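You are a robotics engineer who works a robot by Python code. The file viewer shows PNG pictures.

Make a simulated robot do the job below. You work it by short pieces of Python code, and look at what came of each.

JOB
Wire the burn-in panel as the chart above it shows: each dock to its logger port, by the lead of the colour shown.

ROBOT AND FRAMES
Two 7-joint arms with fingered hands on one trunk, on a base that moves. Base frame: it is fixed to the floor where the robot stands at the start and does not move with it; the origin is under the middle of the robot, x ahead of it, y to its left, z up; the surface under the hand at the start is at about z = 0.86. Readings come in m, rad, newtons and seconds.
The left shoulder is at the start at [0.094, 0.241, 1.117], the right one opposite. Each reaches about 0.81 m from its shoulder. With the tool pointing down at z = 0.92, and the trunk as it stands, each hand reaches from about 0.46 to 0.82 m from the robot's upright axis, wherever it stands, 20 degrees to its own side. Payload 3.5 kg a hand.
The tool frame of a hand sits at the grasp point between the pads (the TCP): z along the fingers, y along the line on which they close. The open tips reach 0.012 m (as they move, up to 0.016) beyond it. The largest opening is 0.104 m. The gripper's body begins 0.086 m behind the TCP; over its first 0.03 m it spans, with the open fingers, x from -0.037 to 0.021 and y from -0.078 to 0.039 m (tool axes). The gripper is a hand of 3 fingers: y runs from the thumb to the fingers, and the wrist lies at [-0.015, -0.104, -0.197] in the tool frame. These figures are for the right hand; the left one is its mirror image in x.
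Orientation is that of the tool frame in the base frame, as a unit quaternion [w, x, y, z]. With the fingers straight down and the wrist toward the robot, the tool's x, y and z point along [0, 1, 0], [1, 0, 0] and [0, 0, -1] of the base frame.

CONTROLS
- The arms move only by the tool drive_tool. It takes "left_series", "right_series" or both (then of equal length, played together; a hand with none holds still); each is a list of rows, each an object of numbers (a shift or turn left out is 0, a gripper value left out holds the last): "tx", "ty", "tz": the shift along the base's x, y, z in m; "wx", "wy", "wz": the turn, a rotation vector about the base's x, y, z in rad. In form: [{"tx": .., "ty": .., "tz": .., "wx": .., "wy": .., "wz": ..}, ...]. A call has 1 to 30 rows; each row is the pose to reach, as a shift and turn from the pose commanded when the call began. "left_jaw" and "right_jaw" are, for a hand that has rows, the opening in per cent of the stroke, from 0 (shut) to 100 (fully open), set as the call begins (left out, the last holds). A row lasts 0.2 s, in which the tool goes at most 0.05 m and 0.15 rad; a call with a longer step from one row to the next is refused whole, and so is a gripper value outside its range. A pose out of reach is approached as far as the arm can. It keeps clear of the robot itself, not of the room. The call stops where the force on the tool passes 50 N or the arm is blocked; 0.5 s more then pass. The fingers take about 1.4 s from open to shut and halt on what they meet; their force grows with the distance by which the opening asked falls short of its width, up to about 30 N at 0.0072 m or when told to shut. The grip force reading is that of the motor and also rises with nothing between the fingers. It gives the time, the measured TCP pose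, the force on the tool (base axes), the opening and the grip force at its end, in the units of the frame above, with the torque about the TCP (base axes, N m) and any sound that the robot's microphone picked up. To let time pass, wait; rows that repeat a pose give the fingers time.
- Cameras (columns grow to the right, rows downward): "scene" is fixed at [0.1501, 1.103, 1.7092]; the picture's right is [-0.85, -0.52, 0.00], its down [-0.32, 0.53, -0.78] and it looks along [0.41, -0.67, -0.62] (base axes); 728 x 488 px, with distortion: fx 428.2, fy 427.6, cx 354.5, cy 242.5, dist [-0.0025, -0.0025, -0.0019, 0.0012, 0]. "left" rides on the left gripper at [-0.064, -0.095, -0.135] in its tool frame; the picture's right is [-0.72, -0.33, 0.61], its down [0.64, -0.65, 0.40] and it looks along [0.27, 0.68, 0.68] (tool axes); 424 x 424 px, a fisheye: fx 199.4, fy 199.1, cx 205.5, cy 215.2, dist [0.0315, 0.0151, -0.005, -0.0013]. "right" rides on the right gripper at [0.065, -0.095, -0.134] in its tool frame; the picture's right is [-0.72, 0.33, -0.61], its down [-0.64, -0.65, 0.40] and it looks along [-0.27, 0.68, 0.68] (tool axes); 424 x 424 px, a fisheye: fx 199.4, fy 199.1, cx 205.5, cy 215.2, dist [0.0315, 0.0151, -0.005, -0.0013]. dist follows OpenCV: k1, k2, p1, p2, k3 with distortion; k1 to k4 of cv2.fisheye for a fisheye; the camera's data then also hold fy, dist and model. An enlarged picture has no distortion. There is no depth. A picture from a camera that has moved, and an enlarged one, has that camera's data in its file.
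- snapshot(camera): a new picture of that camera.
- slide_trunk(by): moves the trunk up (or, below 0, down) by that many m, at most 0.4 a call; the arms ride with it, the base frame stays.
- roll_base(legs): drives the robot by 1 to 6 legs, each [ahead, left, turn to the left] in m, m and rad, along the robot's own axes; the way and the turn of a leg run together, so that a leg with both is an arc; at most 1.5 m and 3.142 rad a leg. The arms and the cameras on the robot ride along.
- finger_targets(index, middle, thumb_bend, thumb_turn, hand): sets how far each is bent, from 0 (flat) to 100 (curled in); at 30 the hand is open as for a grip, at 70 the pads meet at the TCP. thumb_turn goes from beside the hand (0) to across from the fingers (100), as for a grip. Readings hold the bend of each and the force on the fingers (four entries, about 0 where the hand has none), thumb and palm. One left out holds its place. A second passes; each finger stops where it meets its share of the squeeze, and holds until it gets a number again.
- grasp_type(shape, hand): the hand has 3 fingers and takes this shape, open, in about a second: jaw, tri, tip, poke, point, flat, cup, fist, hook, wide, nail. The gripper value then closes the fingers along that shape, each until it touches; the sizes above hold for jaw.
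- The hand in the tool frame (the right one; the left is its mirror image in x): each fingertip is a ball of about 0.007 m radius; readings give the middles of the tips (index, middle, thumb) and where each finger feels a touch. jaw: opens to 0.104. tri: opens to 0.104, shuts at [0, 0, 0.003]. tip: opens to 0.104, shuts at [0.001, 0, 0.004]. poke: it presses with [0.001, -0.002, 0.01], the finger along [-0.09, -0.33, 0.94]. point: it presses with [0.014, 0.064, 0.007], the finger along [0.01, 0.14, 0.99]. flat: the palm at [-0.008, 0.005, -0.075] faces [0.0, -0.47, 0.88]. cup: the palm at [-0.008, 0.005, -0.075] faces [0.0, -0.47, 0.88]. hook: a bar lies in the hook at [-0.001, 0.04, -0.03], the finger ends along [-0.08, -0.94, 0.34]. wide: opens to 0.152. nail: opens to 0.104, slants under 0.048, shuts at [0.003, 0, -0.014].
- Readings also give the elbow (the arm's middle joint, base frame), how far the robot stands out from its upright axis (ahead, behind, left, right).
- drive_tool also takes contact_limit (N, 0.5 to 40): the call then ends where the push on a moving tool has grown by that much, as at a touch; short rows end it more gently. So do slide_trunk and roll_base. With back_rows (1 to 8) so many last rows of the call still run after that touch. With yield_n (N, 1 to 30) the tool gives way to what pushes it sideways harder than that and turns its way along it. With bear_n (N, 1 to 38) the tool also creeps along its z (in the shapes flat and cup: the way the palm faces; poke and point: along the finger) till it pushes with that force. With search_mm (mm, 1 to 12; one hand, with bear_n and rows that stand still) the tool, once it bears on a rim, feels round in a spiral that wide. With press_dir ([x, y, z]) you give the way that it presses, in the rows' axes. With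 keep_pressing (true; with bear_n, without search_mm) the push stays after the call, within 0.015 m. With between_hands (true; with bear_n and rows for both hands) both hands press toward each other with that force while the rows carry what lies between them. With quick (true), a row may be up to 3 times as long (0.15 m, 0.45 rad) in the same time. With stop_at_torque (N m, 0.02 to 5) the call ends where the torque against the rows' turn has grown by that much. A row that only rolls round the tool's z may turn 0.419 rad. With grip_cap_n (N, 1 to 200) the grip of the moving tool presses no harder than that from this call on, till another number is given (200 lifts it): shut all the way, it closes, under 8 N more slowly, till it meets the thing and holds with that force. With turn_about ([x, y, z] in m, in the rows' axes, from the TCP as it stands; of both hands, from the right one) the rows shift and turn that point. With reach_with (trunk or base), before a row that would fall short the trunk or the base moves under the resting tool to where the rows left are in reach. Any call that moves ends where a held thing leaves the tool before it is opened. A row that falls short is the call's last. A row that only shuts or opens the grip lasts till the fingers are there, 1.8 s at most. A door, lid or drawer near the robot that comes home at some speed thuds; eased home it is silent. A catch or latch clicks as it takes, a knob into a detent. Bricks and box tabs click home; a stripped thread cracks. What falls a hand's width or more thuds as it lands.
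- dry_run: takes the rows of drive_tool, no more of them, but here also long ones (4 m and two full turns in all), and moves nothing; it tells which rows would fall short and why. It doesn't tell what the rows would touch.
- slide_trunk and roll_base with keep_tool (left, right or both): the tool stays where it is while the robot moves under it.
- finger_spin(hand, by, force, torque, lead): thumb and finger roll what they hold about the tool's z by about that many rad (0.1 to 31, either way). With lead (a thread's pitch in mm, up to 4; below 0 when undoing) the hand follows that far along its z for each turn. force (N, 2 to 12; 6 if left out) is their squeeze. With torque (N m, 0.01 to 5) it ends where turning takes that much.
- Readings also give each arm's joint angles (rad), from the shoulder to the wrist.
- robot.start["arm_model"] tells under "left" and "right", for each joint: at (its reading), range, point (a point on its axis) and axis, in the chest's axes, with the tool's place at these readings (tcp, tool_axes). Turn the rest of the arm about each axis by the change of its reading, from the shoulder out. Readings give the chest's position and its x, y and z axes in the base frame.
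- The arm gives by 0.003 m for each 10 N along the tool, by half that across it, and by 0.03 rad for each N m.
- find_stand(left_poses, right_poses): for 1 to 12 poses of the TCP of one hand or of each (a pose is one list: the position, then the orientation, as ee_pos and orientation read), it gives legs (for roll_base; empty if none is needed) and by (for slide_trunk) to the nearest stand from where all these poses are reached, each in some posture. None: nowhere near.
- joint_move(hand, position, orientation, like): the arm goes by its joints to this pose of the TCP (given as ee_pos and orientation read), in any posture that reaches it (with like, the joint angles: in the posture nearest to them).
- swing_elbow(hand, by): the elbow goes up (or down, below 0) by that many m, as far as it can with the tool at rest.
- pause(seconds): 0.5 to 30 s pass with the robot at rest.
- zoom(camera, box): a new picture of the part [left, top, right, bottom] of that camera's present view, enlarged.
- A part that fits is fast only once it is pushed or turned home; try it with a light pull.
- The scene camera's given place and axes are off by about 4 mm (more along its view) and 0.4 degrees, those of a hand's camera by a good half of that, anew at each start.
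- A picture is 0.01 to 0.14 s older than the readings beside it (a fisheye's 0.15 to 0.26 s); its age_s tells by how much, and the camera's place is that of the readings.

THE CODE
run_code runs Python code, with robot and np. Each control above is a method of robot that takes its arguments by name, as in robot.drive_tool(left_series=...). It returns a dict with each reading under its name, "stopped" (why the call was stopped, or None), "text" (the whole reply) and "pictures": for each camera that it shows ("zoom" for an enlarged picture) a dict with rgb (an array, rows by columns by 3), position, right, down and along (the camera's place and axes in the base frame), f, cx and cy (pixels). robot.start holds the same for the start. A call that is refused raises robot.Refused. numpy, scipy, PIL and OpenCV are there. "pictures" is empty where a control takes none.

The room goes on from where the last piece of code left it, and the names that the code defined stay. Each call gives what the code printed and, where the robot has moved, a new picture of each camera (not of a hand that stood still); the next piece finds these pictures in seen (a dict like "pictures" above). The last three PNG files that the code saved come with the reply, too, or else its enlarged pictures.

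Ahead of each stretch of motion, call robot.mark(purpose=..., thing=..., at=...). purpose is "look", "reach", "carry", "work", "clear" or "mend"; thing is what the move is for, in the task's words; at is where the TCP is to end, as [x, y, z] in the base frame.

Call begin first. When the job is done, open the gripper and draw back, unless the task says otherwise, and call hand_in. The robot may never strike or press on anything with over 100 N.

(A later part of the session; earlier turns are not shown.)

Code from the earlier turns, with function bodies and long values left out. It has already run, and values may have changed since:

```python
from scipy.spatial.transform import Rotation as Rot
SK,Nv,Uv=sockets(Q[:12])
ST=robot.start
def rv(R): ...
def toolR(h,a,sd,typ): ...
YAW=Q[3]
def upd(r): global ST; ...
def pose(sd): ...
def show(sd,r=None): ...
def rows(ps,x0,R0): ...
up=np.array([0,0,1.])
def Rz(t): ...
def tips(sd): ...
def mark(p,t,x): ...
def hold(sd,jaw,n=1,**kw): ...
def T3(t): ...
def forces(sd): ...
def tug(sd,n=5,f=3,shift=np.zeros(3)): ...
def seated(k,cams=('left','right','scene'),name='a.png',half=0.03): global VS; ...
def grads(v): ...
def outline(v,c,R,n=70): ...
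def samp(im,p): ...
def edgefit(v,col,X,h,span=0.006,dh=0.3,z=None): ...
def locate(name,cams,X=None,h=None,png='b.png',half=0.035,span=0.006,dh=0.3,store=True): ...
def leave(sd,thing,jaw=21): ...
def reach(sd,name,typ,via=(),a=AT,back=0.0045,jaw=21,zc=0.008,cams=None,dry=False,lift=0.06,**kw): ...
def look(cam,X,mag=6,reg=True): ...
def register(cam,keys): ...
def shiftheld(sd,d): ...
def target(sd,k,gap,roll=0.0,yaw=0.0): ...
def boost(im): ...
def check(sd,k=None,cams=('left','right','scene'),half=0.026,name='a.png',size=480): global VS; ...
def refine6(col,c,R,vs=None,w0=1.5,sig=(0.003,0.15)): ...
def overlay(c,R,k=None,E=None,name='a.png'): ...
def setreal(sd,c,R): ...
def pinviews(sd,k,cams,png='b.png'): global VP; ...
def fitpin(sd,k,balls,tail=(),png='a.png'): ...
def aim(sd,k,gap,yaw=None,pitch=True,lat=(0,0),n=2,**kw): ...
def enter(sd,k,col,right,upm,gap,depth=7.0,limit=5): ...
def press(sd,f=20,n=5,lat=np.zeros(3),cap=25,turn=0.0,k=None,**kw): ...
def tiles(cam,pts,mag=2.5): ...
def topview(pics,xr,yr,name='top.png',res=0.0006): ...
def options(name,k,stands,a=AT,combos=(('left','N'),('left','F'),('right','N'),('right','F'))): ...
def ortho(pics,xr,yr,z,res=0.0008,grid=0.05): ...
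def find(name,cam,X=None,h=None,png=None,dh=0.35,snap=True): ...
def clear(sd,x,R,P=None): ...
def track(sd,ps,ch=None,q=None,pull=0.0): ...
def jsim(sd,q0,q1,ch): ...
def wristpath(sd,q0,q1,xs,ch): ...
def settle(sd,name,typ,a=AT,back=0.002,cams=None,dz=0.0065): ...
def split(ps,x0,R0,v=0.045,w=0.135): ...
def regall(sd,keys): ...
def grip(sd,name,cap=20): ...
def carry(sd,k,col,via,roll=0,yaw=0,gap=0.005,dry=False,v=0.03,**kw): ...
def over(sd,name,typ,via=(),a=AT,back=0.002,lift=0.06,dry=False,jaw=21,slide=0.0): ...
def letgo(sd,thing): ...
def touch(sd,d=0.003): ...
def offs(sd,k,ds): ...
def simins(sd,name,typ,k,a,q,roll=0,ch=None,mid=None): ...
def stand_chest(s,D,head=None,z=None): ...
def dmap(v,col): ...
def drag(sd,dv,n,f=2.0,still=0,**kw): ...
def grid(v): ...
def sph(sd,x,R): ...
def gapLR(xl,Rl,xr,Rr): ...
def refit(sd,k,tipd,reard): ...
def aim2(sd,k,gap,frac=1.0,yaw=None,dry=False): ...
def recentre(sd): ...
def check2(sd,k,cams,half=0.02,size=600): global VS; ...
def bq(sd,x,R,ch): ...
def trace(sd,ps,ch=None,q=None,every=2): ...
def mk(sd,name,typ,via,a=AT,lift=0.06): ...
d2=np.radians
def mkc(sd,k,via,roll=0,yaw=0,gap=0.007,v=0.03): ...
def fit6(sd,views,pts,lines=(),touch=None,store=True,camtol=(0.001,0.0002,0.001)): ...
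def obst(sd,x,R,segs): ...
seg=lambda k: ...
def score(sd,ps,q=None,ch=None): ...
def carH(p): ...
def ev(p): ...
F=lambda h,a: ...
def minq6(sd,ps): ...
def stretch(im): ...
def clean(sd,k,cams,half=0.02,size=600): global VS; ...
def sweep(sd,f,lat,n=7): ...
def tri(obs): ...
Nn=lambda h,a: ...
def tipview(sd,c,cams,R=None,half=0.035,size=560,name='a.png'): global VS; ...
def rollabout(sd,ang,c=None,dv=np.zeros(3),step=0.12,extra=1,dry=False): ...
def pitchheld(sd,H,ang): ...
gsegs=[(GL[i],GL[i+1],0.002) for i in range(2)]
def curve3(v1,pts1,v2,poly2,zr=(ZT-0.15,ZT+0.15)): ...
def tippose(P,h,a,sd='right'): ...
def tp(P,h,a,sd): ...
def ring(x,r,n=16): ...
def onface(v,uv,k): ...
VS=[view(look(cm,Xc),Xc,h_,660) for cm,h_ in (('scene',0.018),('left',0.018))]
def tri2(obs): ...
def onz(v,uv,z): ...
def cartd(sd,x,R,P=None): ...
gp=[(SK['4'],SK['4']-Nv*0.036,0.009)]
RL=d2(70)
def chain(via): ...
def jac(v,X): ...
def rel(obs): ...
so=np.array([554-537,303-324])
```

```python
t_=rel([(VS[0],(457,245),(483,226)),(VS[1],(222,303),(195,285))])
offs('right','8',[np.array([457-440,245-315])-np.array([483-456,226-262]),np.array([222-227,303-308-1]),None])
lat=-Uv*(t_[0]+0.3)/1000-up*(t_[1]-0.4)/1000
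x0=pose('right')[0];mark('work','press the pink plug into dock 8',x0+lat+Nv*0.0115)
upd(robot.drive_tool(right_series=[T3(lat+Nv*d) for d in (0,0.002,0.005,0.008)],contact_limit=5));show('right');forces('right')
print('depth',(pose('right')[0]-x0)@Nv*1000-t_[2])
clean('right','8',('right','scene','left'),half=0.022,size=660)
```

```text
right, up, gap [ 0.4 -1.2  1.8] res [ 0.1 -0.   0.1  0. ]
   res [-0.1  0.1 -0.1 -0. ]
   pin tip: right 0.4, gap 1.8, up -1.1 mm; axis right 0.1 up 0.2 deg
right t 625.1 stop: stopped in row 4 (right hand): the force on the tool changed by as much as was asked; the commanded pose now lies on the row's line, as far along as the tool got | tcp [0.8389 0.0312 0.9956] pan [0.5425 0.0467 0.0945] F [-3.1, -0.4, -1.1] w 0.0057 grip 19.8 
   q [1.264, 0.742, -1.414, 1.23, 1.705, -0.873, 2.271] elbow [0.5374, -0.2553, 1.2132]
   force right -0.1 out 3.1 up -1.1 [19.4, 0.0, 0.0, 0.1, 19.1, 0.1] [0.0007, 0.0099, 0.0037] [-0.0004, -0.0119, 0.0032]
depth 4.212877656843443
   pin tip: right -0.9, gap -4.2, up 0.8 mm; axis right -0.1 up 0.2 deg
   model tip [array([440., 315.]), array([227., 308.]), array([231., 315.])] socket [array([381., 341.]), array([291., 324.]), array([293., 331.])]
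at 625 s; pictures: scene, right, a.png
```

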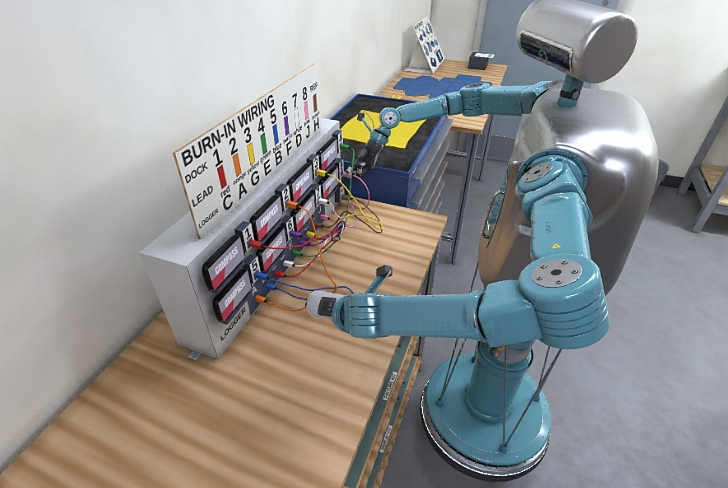

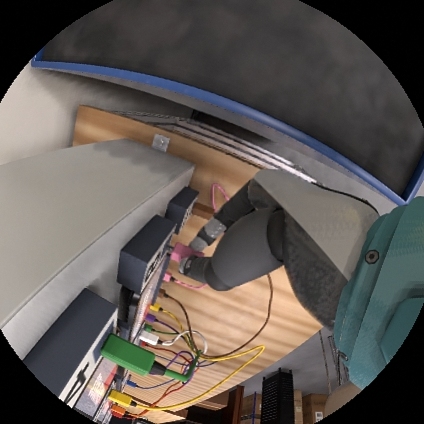

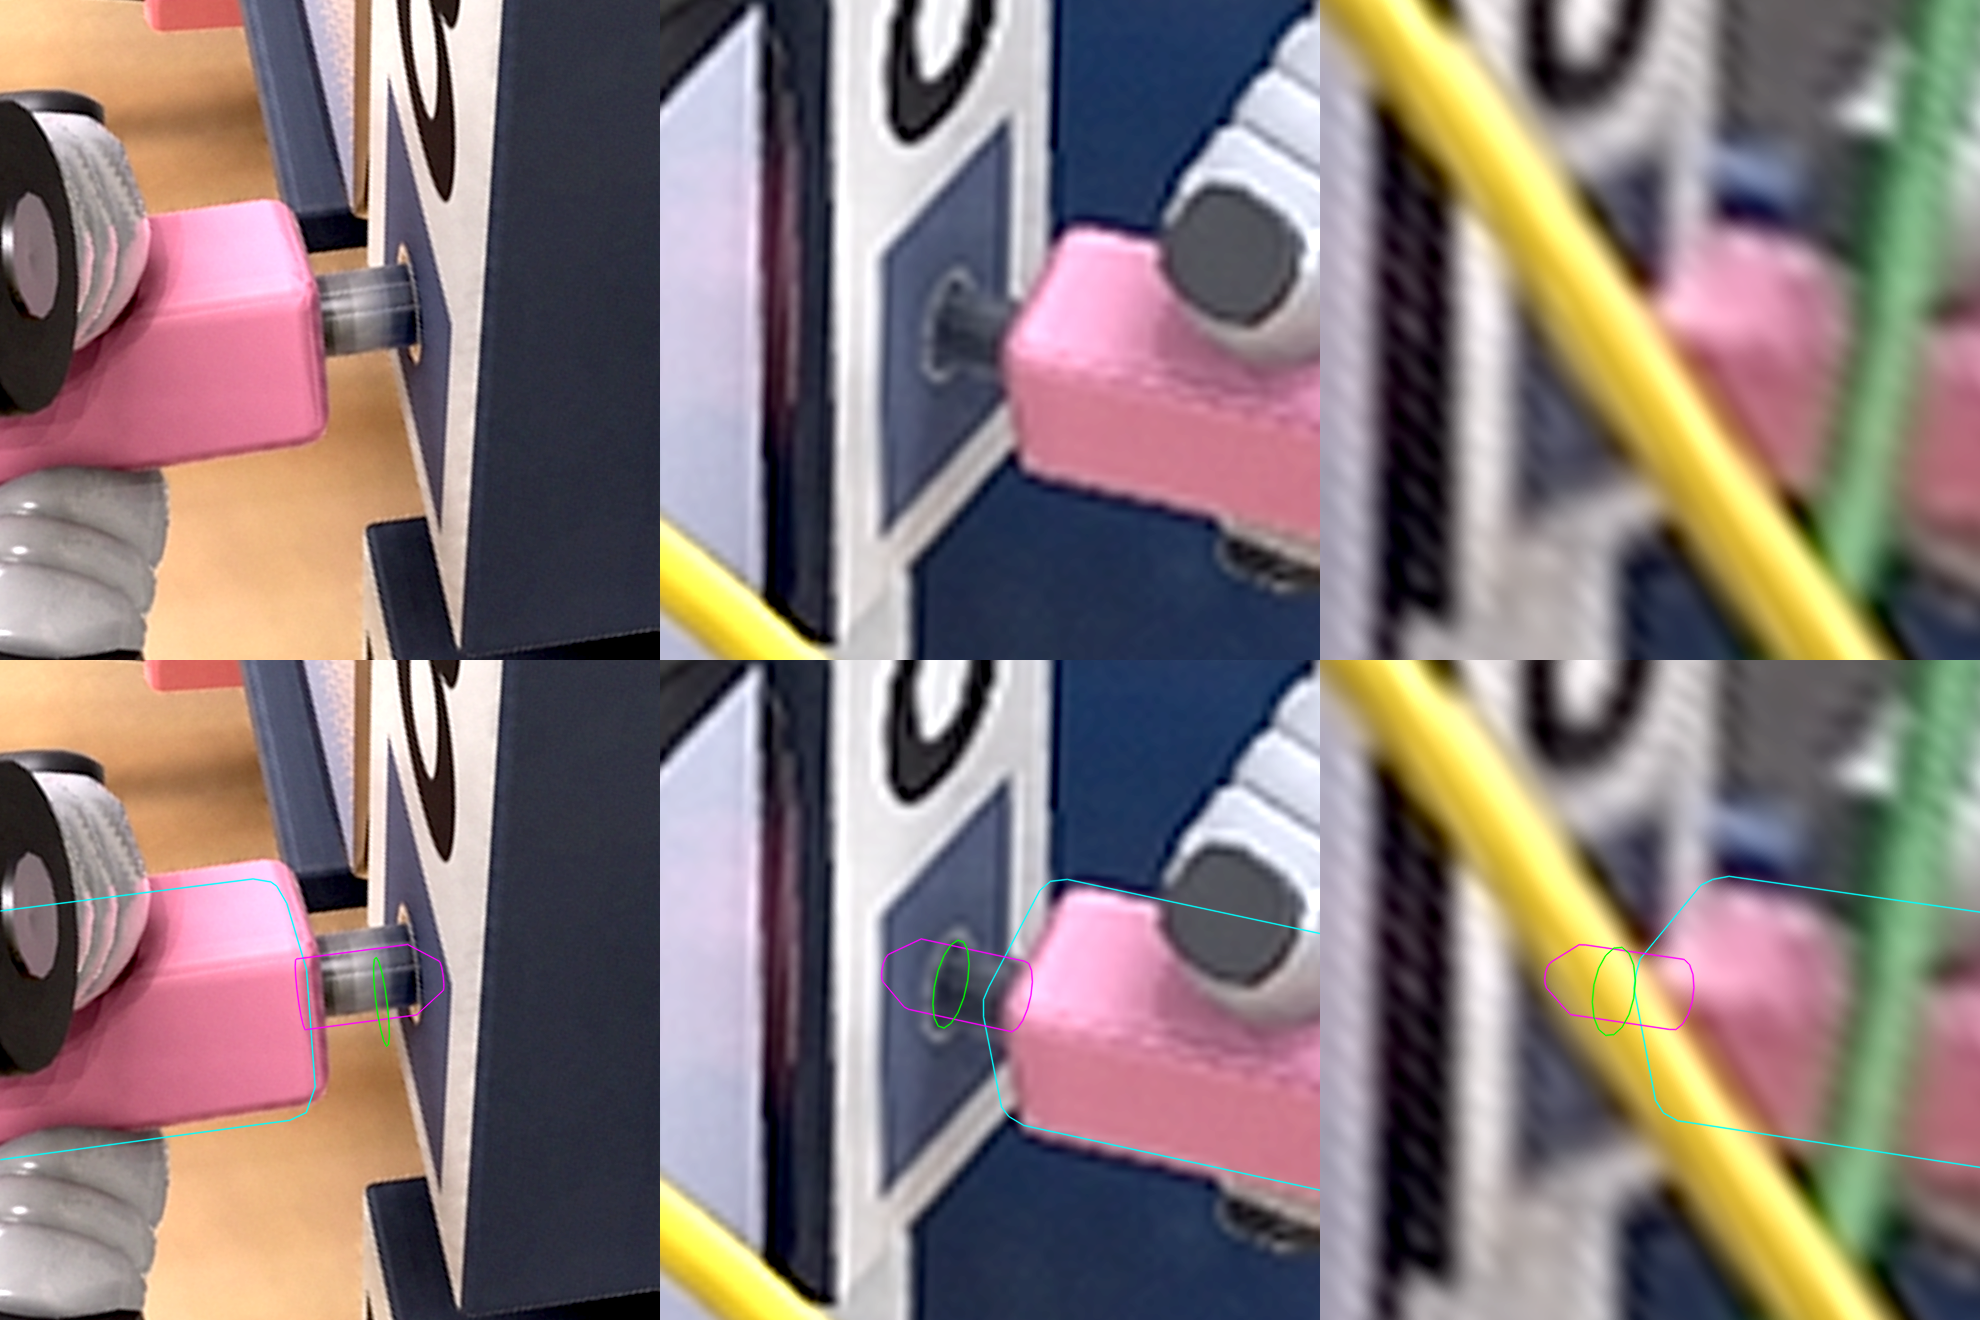

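```python
ok=press('right',19,n=6,lat=-up*0.0002);print(ok,ST['right_wrist_torque'])
clean('right','8',('right','scene','left'),half=0.03,size=660)
```

```text
right t 626.7 stop: None | tcp [0.8435 0.0314 0.9943] pan [0.5431 0.0422 0.0932] F [-14.5, -5.9, -1.0] w 0.0054 grip 24.7 
   q [1.264, 0.712, -1.403, 1.169, 1.723, -0.897, 2.231] elbow [0.5387, -0.2498, 1.2099]
   force right 3.3 out 15.3 up -1.0 [24.9, 0.0, 0.1, 0.1, 25.8, 0.1] [0.0007, 0.0099, 0.0037] [-0.0029, -0.0107, 0.0019]
   went 4.6 mm
False [0.02, 0.05, 0.05]
   pin tip: right -0.4, gap -8.8, up -0.8 mm; axis right -0.2 up -0.4 deg
   model tip [array([411., 320.]), array([255., 314.]), array([258., 320.])] socket [array([317., 329.]), array([344., 323.]), array([344., 322.])]
at 627 s; pictures: scene, right, a.png
```

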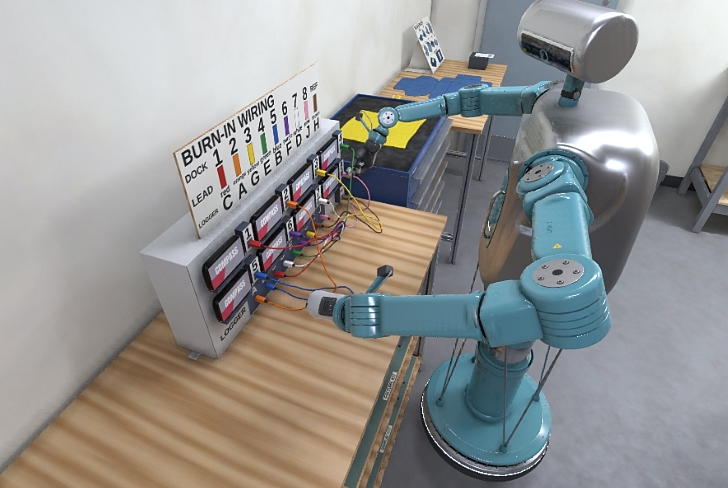

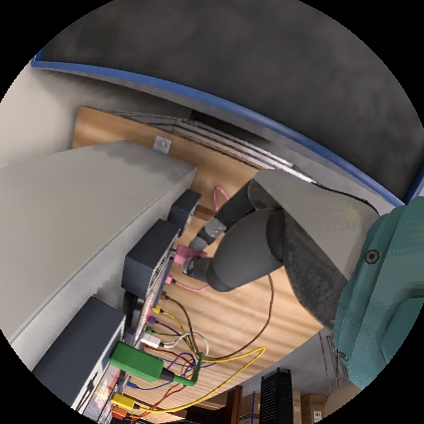

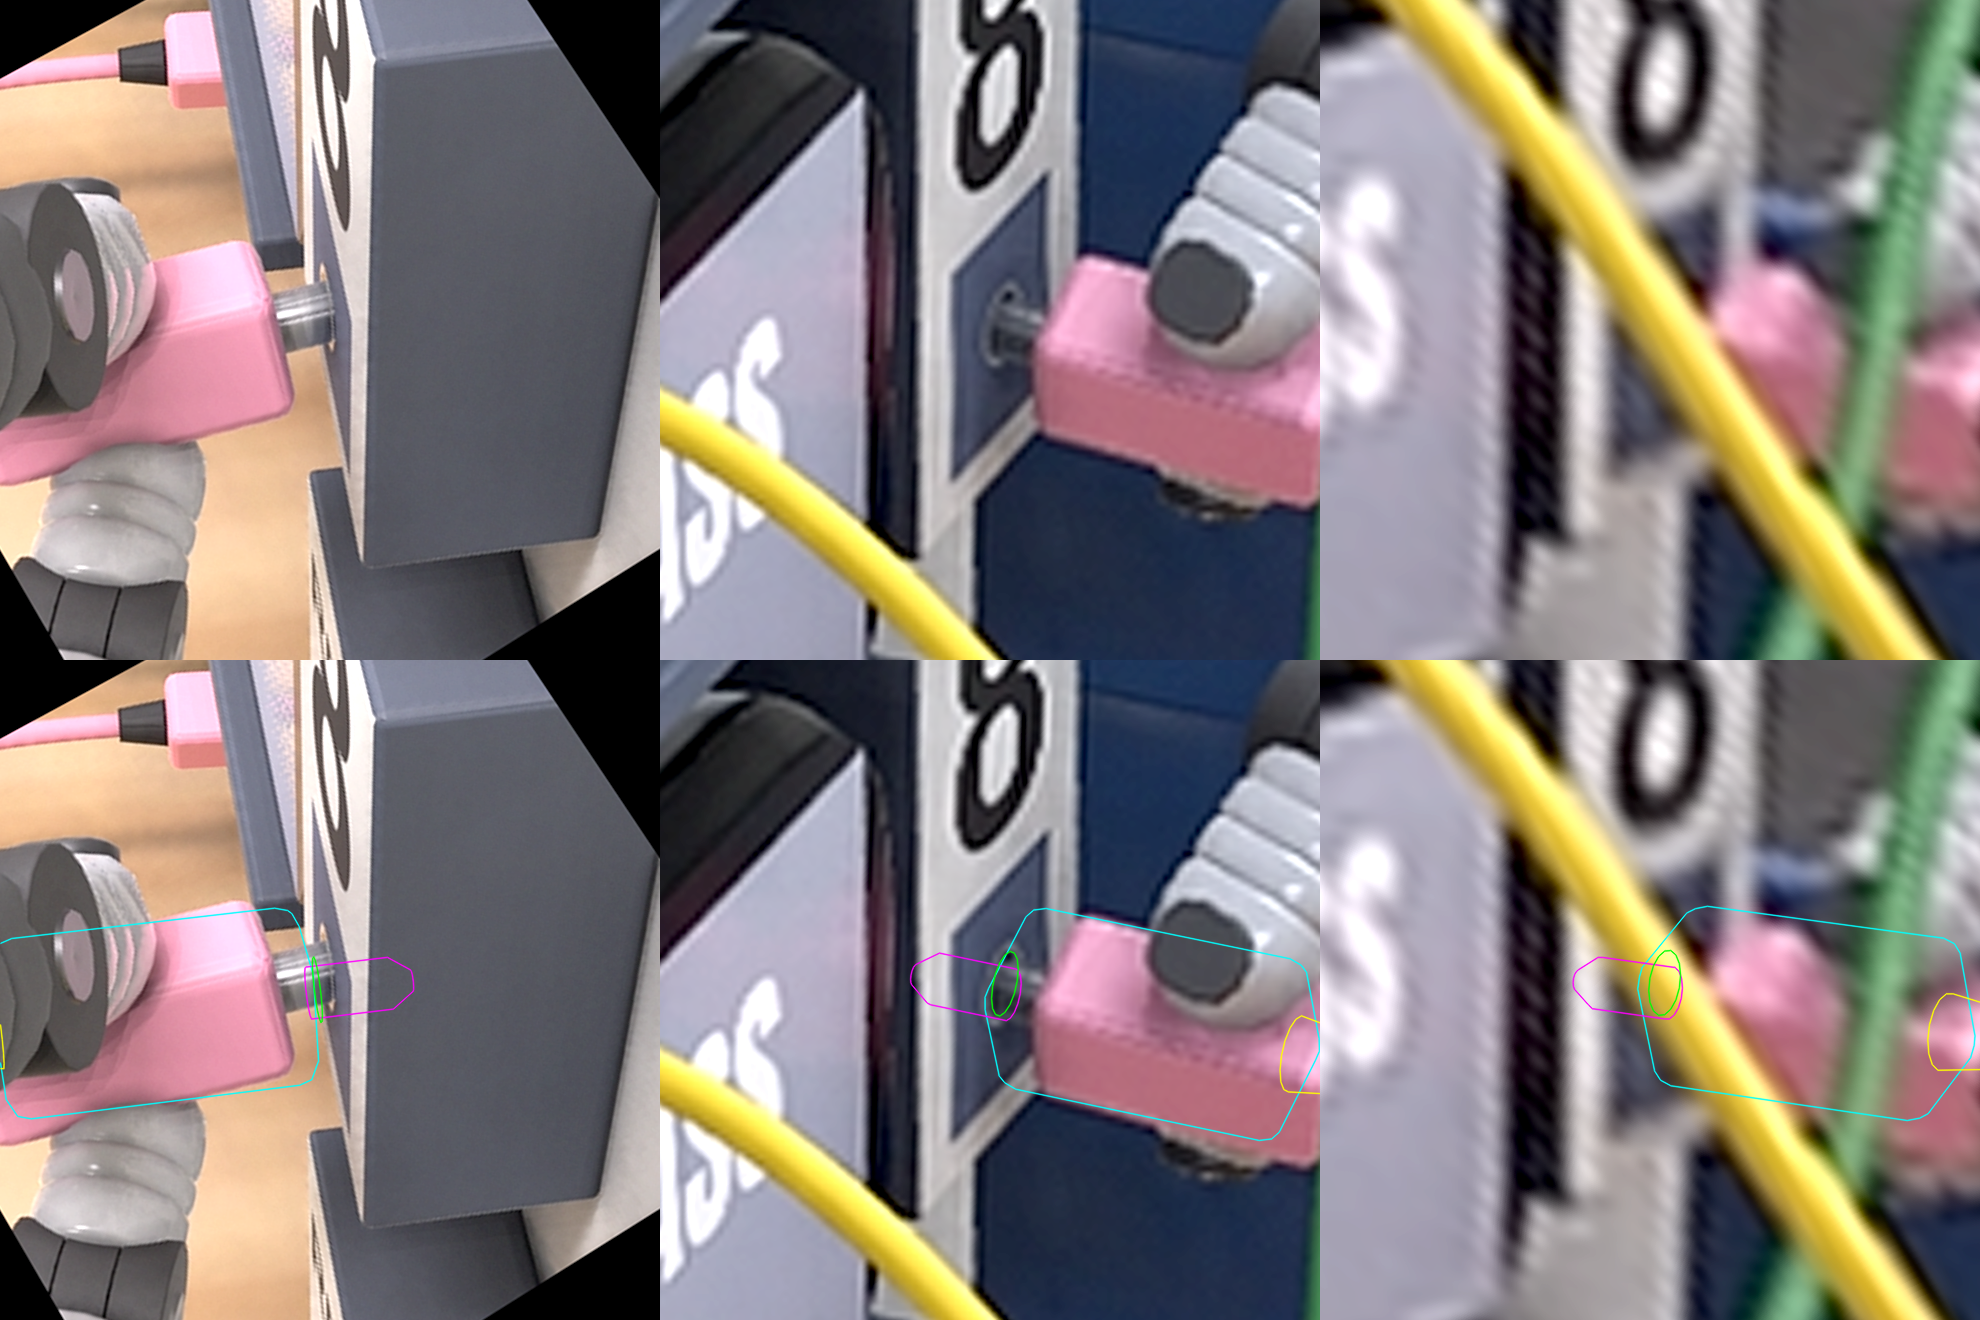

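```python
ok=sweep('right',19,-Uv*0.0019+up*0.0022,n=6);print(ok,ST['right_wrist_torque'])
clean('right','8',('right','scene','left'),half=0.03,size=660)
```

```text
right t 628.4 stop: None | tcp [0.8461 0.0322 0.9967] pan [0.5427 0.0395 0.0956] F [-11.8, -5.9, -2.2] w 0.0046 grip 24.5 
   q [1.269, 0.703, -1.401, 1.155, 1.723, -0.906, 2.232] elbow [0.5438, -0.2456, 1.2135]
   force right 3.7 out 12.7 up -2.2 [24.0, 0.1, 0.0, 0.1, 22.7, 0.0] [0.0013, 0.011, 0.0047] [-0.0064, -0.0096, 0.0017]
   went 2.7 mm
False [-0.04, 0.12, 0.03]
   pin tip: right -0.7, gap -11.5, up 1.5 mm; axis right -0.1 up -0.5 deg
   model tip [array([411., 321.]), array([255., 314.]), array([258., 320.])] socket [array([288., 352.]), array([373., 350.]), array([372., 350.])]
at 628 s; pictures: scene, a.png
```

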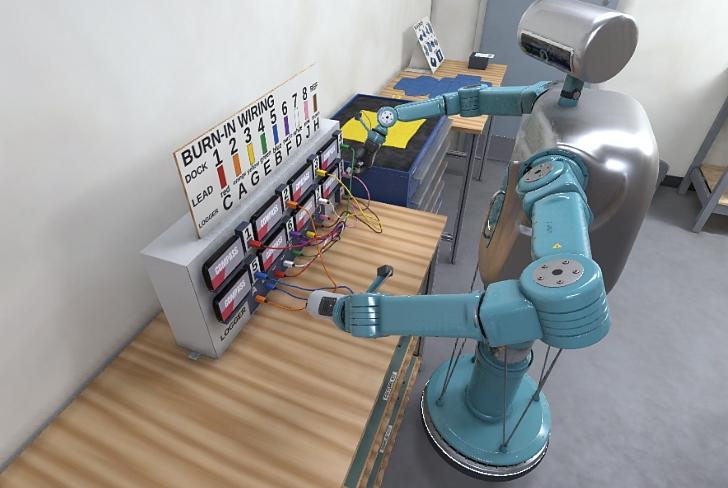

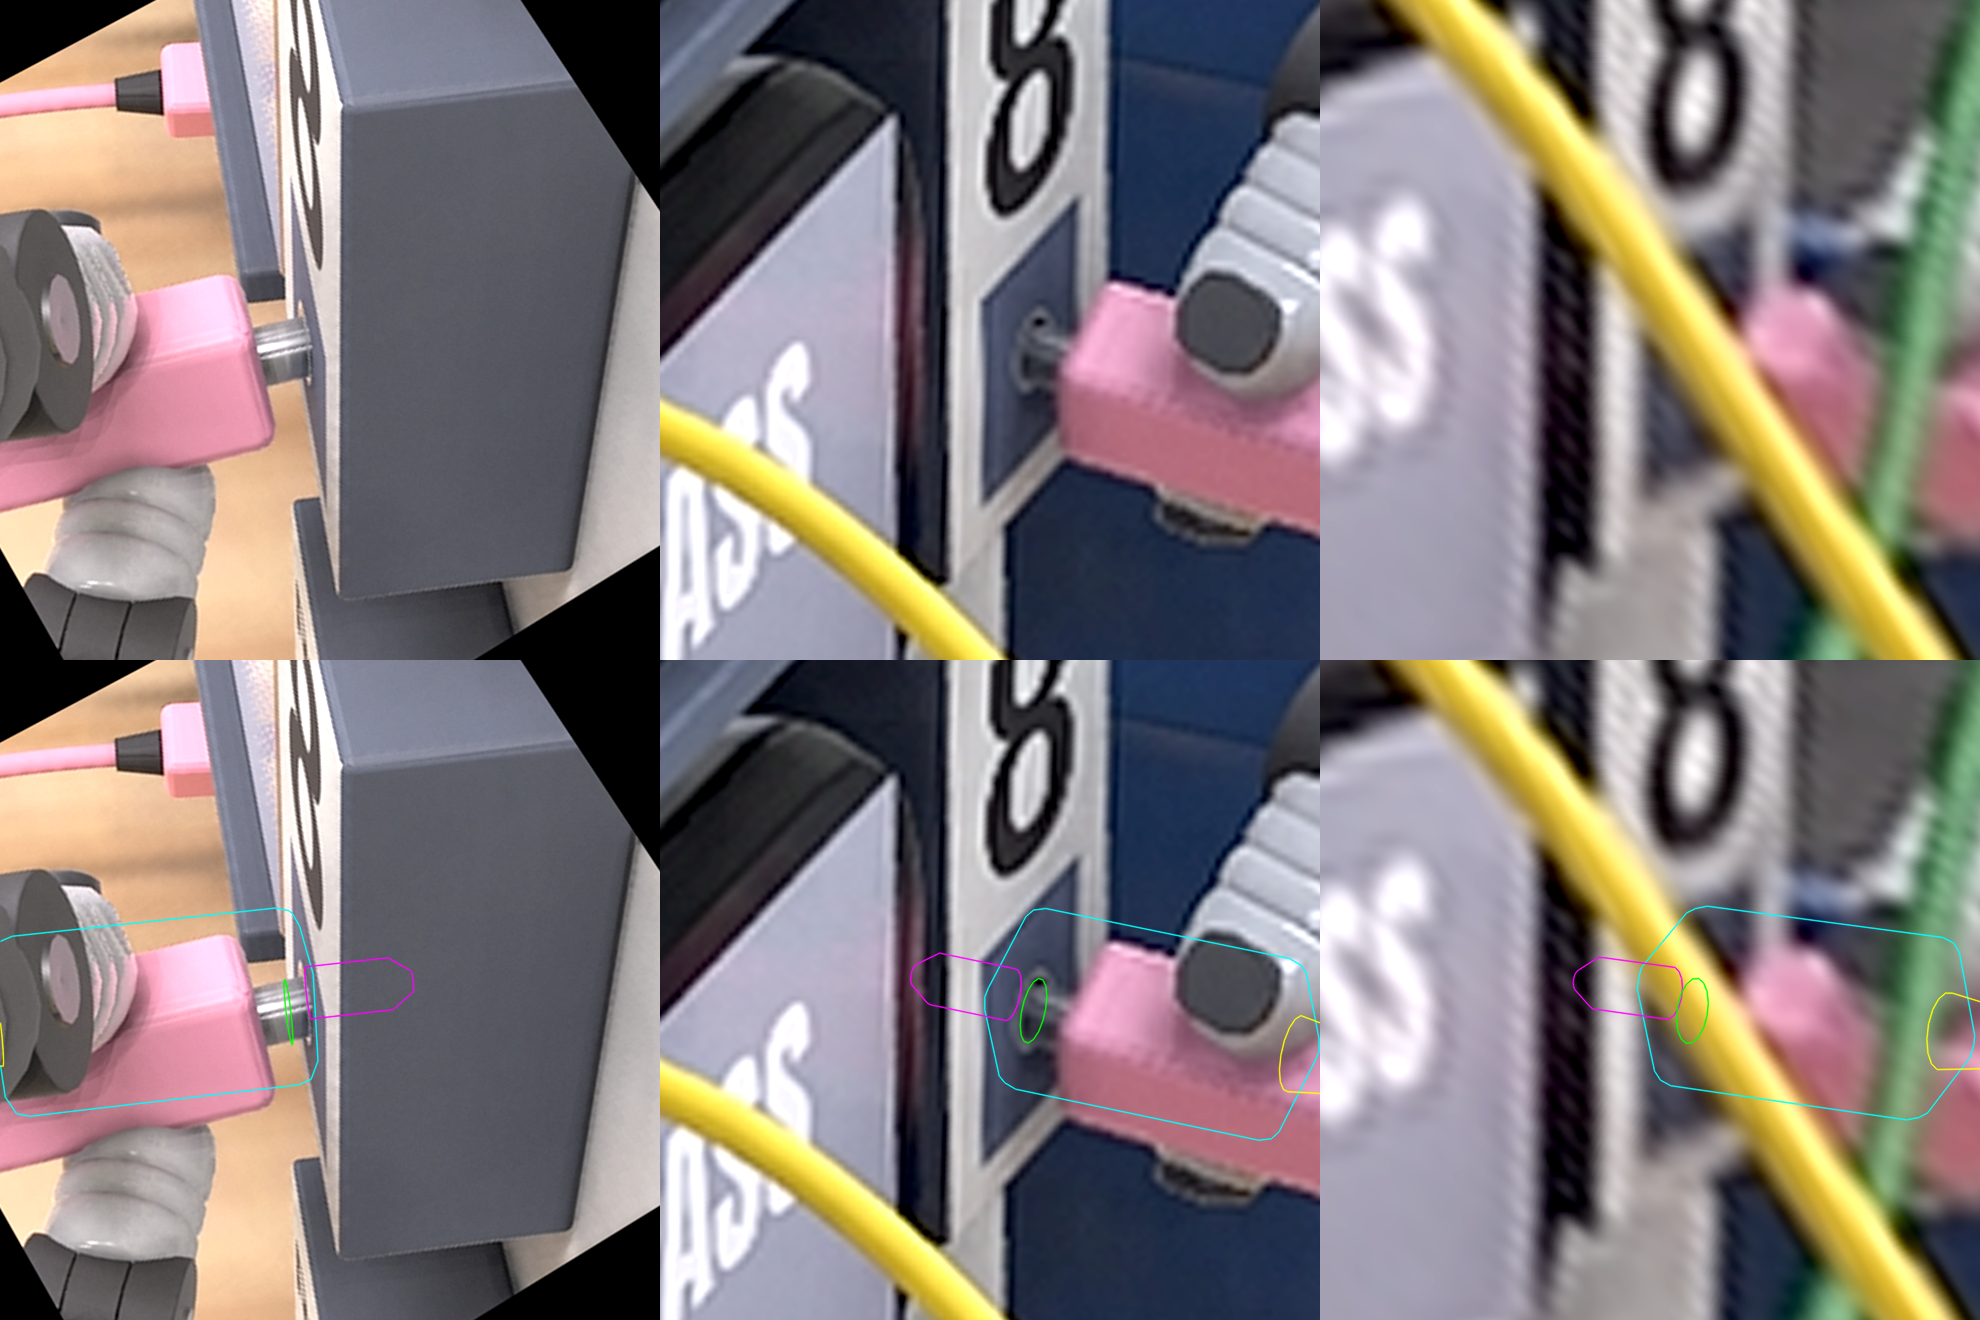

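```python
x0,R0=pose('right');A9=d2(46)
Rn=Rot.from_rotvec(Nv*RL).as_matrix()@toolR(YAW,A9,'right','F')
mid=np.array([0.0005,-0.001,0.0035])
xn=SK['8']-Nv*0.0245-Rn@mid
print('shift r,u,out',[(xn-x0)@d*1e3 for d in (Uv,up,-Nv)],'turn',np.degrees(np.linalg.norm(rv(Rn@R0.T))))
print('mid now',[(x0+R0@mid-SK['8'])@d*1e3 for d in (Uv,up,-Nv)])
w=rv(Rn@R0.T);m0=x0+R0@mid;m1=xn+Rn@mid+Nv*(-0.002)
ps=[]
for f,g in ((0.25,0),(0.3,0),(0.6,0.2),(0.85,0.5),(1,0.8),(1,0.96),(1,1),(1,1)):
    Rf=Rot.from_rotvec(w*g).as_matrix()@R0;ps.append((m0+(m1-m0)*f-Rf@mid,Rf))
track('right',ps);print('cart',min(cartd('right',*p) for p in ps),'green',min(min(o[0] for o in obst('right',*p,gsegs+gp)) for p in ps))
print(robot.dry_run(right_series=rows(ps,x0,R0))['text'][:100])
```

```text
shift r,u,out [np.float64(-5.422182437924823), np.float64(-0.8053973741051212), np.float64(9.910446535040919)] turn 21.950379175774128
mid now [np.float64(4.58095986738689), np.float64(0.4162940564724771), np.float64(15.536627022524248)]
  track: err 0.0120 margin 0.00 (end 0.00) elbow z 1.153 panel 0.007 bench 0.091 [ 0.92  0.76 -1.05  1.58  0.91 -0.86  3.  ]
cart 0.03337498803777662 green 0.027
every row is in reach
right fingertips at the last pose, as now bent (base frame): [[0.843, 0.038, 0
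at 628 s; pictures: scene
```

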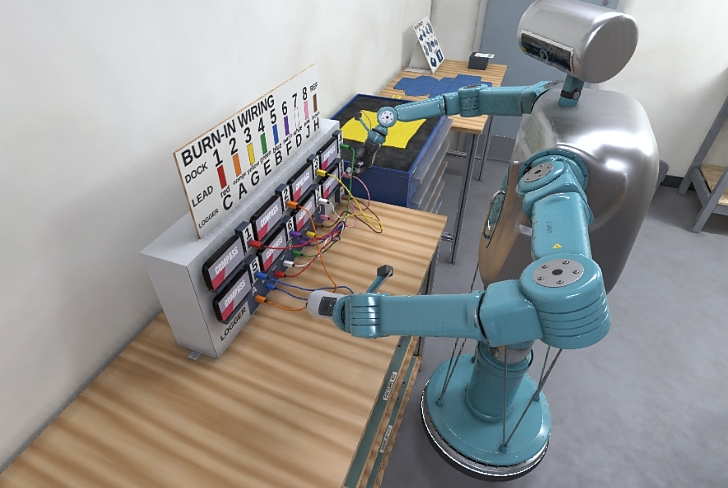

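```python
A9=d2(36)
Rn=Rot.from_rotvec(Nv*RL).as_matrix()@toolR(YAW,A9,'right','F')
w=rv(Rn@R0.T);m0=x0+R0@mid
# the command stands about 2.5 mm deeper and 1.5 mm left/up of the loaded hand
m1=m0-Uv*0.0028-up*0.0012-Nv*0.0105
ps=[]
for f,g in ((0.2,0),(0.25,0),(0.55,0.3),(0.85,0.7),(1,0.95),(1,1),(1,1),(1,1)):
    Rf=Rot.from_rotvec(w*g).as_matrix()@R0;ps.append((m0+(m1-m0)*f-Rf@mid,Rf))
q_=track('right',ps)
if abs(q_[6])<2.8:
    mark('mend','regrip the pink plug on its axis in dock 8',ps[-1][0])
    upd(robot.drive_tool(right_series=rows(ps,x0,R0),right_jaw=16));show('right');forces('right')
    x,R=pose('right');T_=np.array(ST['right_fingertips']);print('mid',[(x+R@(T_[0]+T_[2])/2-SK['8'])@d*1e3 for d in (Uv,up,-Nv)])
    tipview('right',SK['8']-Nv*0.018,('right','scene','left'),Rot.from_rotvec(Nv*RL).as_matrix()@Rz(YAW),half=0.03,size=660)
```

```text
track: err 0.0000 margin 0.27 (end 0.27) elbow z 1.213 panel 0.007 bench 0.091 [ 1.26  0.81 -1.5   1.45  1.38 -0.68  2.73]
right t 630.5 stop: None | tcp [0.8401 0.0365 0.9981] pan [0.5375 0.0446 0.097 ] F [0.6, 1.1, 0.2] w 0.0169 grip 0.1 
   q [1.25, 0.803, -1.478, 1.438, 1.375, -0.674, 2.73] elbow [0.5273, -0.2689, 1.2135]
   force right -1.0 out -0.8 up 0.2 [0.0, 0.1, 0.1, 0.0, 0.1, 0.0] [-0.0002, 0.016, 0.0041] [-0.0002, -0.0162, 0.0032]
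mid [np.float64(-0.4896922482805833), np.float64(1.06126514350402), np.float64(20.5991739260128)]
at 631 s; pictures: scene, right, a.png
```

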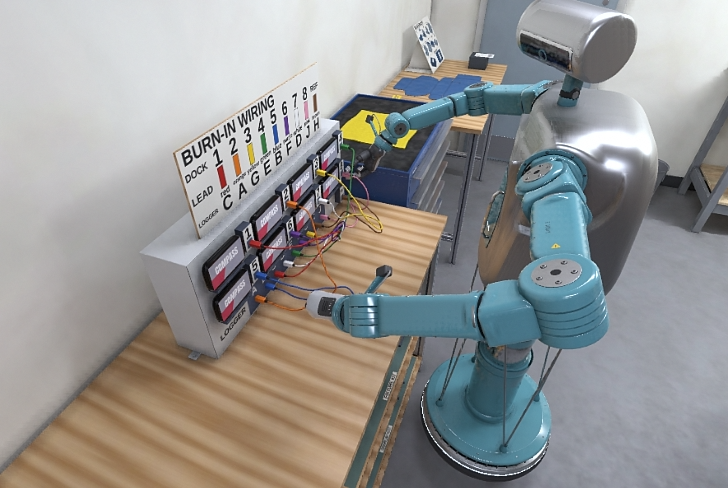

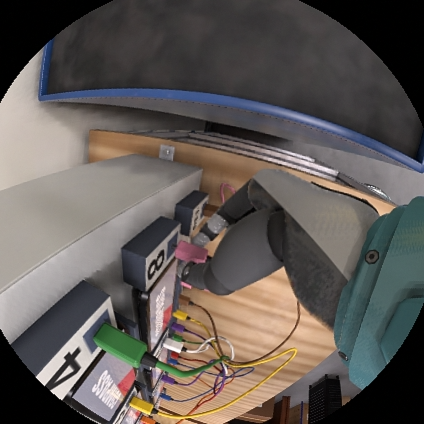

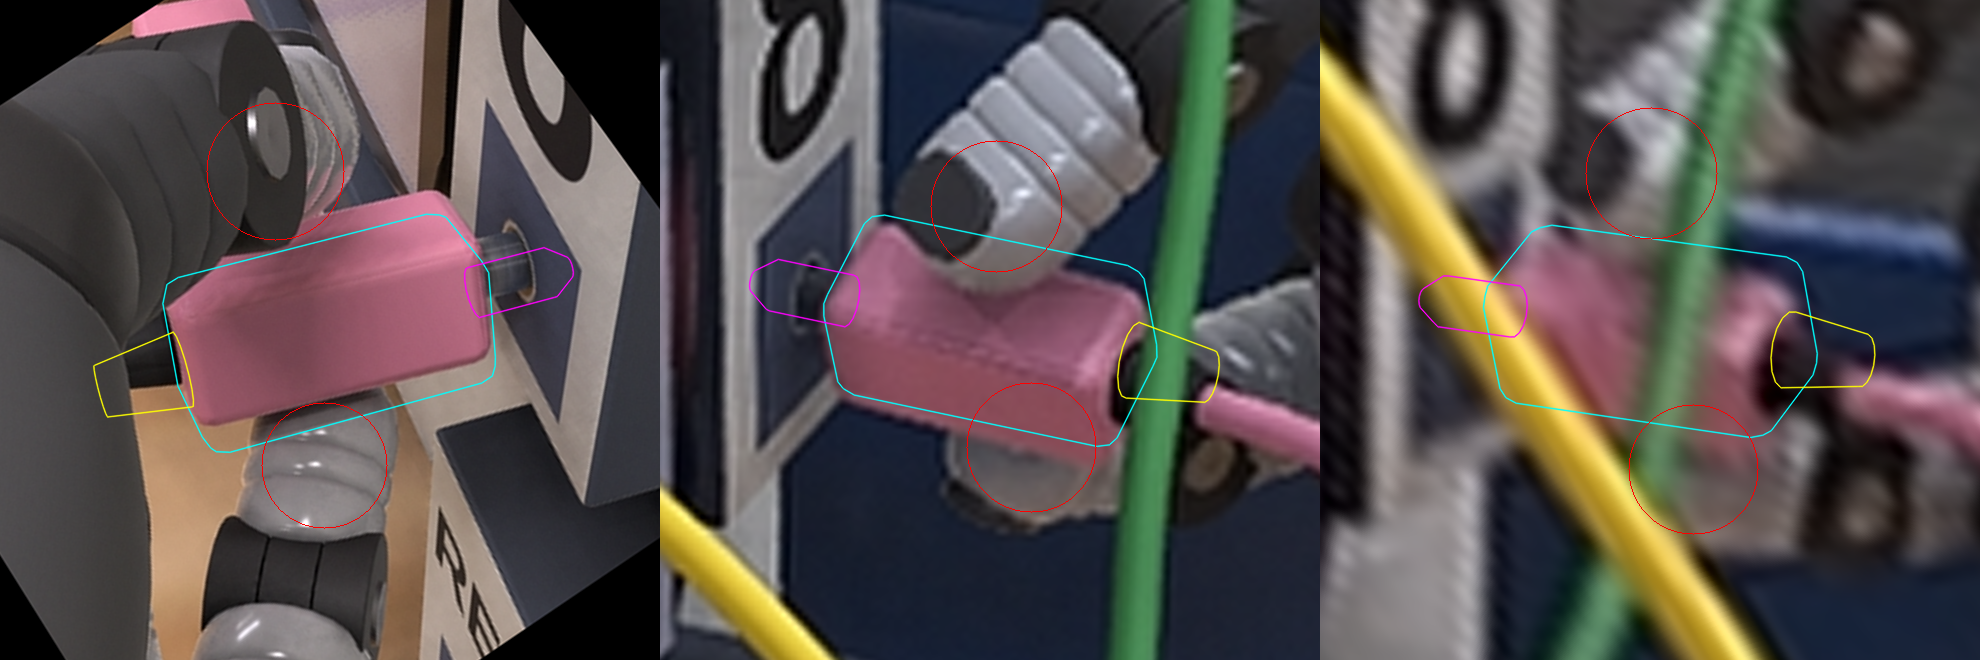

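```python
sh=-Nv*0.0037+Uv*0.0006+up*0.0002
upd(robot.drive_tool(right_series=[T3(sh*f) for f in (0.7,1,1)]))
hold('right',0,grip_cap_n=25);forces('right')
x,R=pose('right');T_=np.array(ST['right_fingertips']);print('mid',[(x+R@(T_[0]+T_[2])/2-SK['8'])@d*1e3 for d in (Uv,up,-Nv)])
tipview('right',SK['8']-Nv*0.018,('right','scene','left'),Rot.from_rotvec(Nv*RL).as_matrix()@Rz(YAW),half=0.03,size=660)
```

```text
right t 632.7 stop: None | tcp [0.8368 0.0353 0.9974] pan [0.5381 0.0481 0.0963] F [-0.1, -1.1, 0.2] w 0.0078 grip 25.0 
   q [1.248, 0.813, -1.48, 1.459, 1.363, -0.675, 2.745] elbow [0.526, -0.2751, 1.2136]
   fingers [23.3, 0.0, 0.0, 0.0, 21.9, 0.0] [[0.0011, 0.0113, 0.0042], [-0.007, -0.0021, -0.0532], [0.0004, -0.0105, 0.0018]]
   force right 1.1 out 0.3 up 0.2 [23.3, 0.0, 0.0, 0.0, 21.9, 0.0] [0.0011, 0.0113, 0.0042] [0.0004, -0.0105, 0.0018]
mid [np.float64(1.3038935851627735), np.float64(0.25457022937425133), np.float64(23.678960062551464)]
at 633 s; pictures: scene, right, a.png
```

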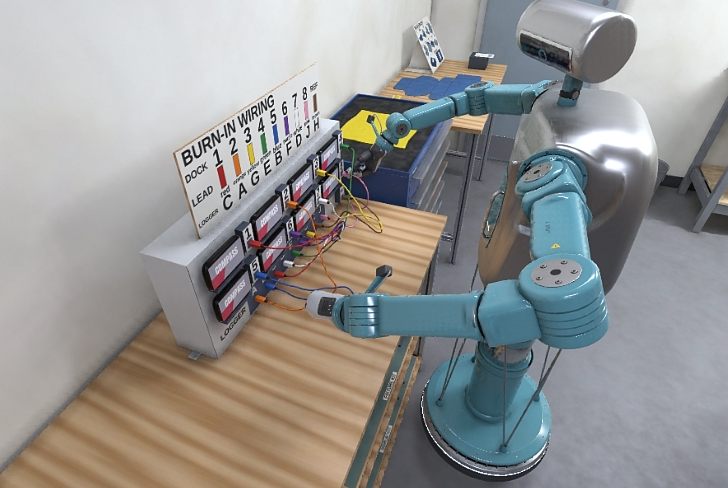

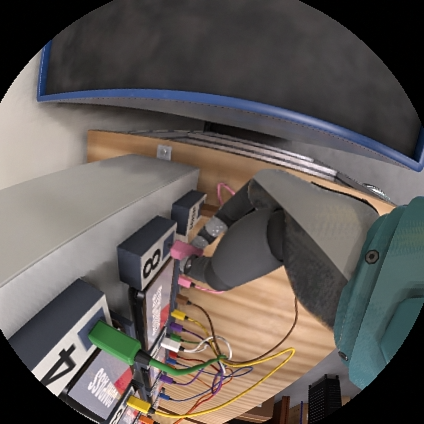

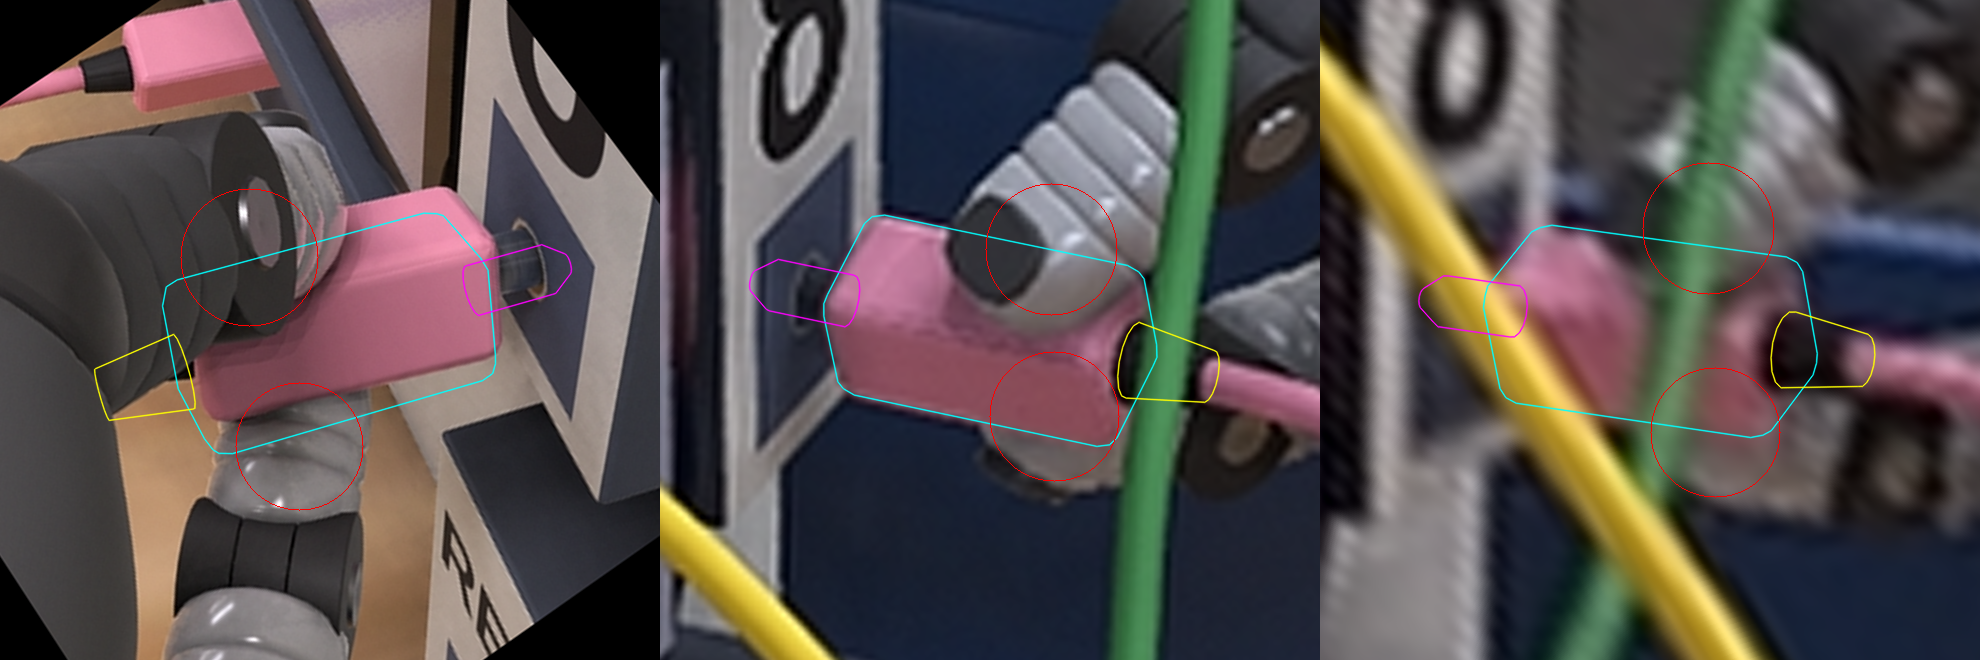

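```python
mark('work','press the pink plug into dock 8',pose('right')[0]+Nv*0.005)
ok=press('right',19,n=6,lat=up*0.0011-Uv*0.0005);print(ok,ST['right_wrist_torque'])
tipview('right',SK['8']-Nv*0.014,('right','scene','left'),Rot.from_rotvec(Nv*RL).as_matrix()@Rz(YAW),half=0.03,size=660)
```

```text
right t 634.2 stop: None | tcp [0.8435 0.0368 0.9955] pan [0.5378 0.0412 0.0944] F [-9.9, -3.1, -1.3] w 0.0074 grip 25.2 
   q [1.25, 0.787, -1.471, 1.408, 1.4, -0.689, 2.698] elbow [0.5306, -0.2685, 1.2131]
   ! heard: snap
   force right 1.3 out 10.3 up -1.3 [24.9, 0.0, 0.0, 0.0, 22.3, 0.0] [0.0011, 0.0113, 0.0042] [-0.0016, -0.0103, 0.0021]
   went 6.9 mm
True [-0.02, 0.06, 0.0]
at 634 s; pictures: scene, right, a.png
```

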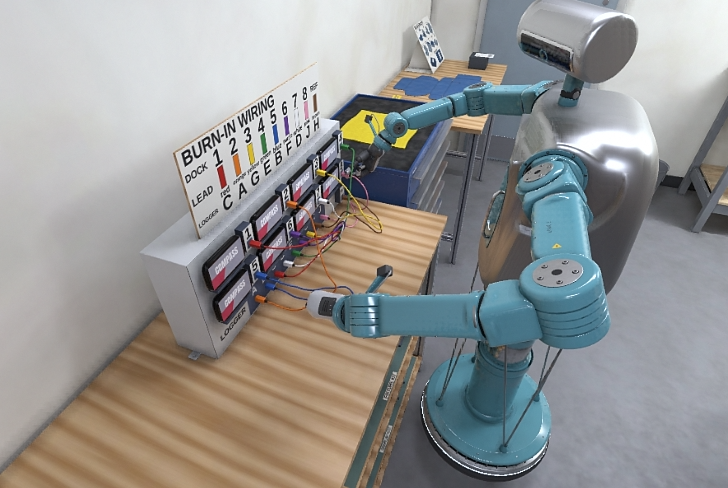

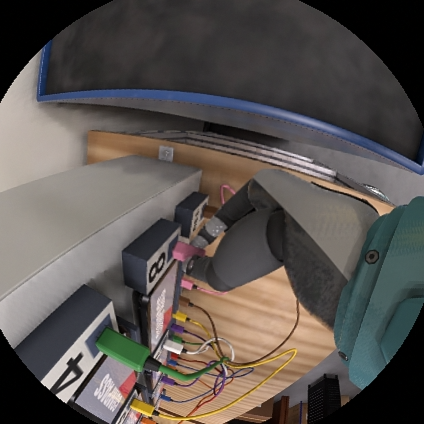

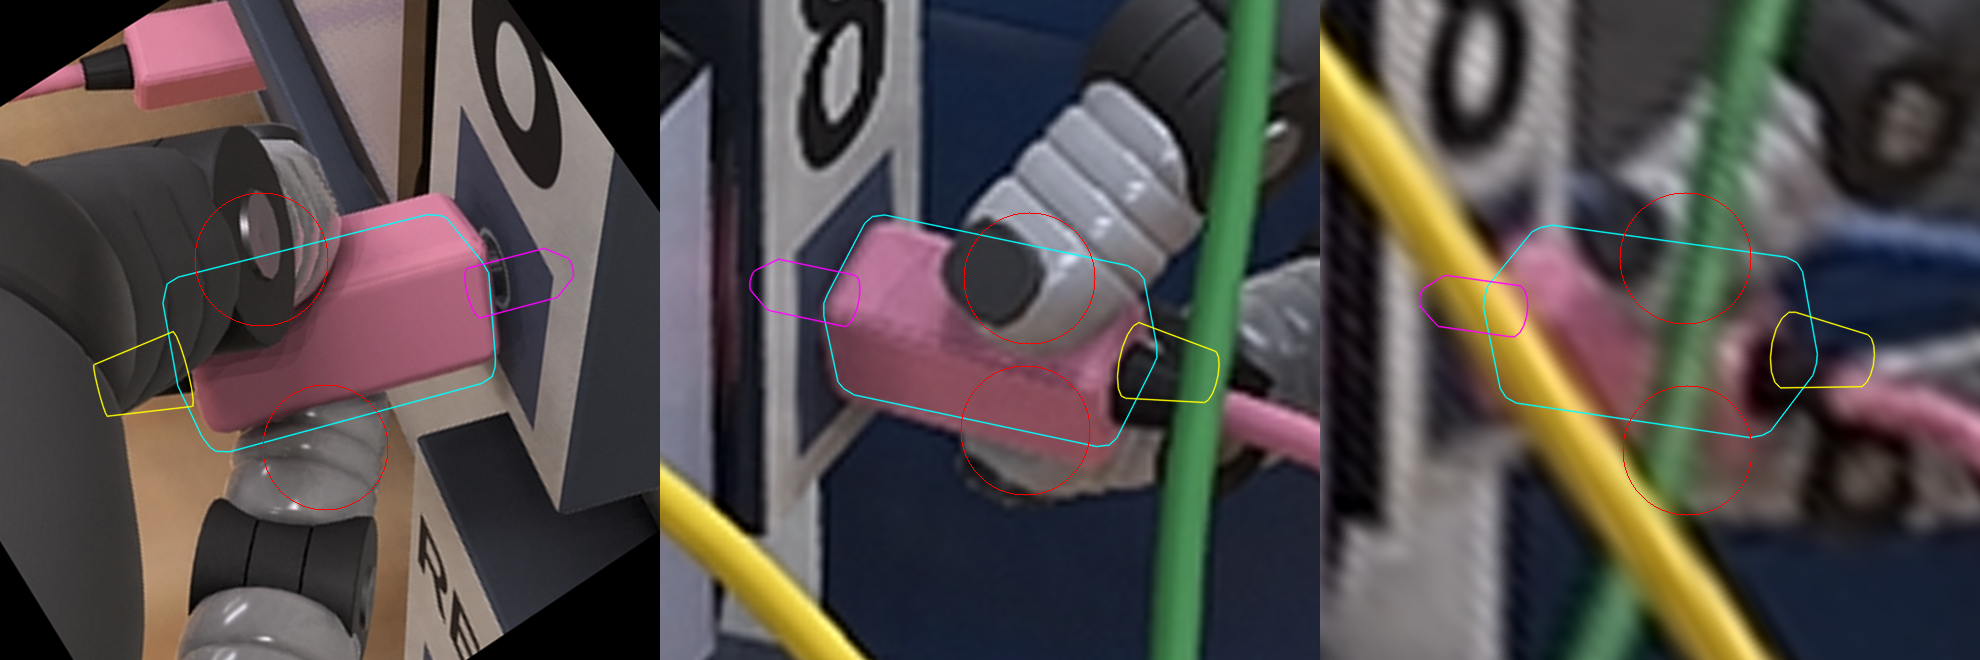

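```python
r_=tug('right',n=4,f=2.5,shift=up*0.0006)
tipview('right',SK['8']-Nv*0.006,('right','scene'),None,half=0.018,size=660)
```

```text
right t 635.1 stop: None | tcp [0.8397 0.0359 0.999 ] pan [0.538  0.0451 0.0979] F [4.6, -0.3, -1.3] w 0.0075 grip 25.0 
   q [1.248, 0.806, -1.471, 1.449, 1.363, -0.682, 2.742] elbow [0.5253, -0.2724, 1.2145]
   force right 1.1 out -4.5 up -1.3 [23.7, 0.1, 0.1, 0.1, 20.3, 0.1] [0.0011, 0.0113, 0.0042] [0.0014, -0.01, 0.0016]
   mean [2.95, -0.89, -2.61]
at 635 s; pictures: scene, a.png
```

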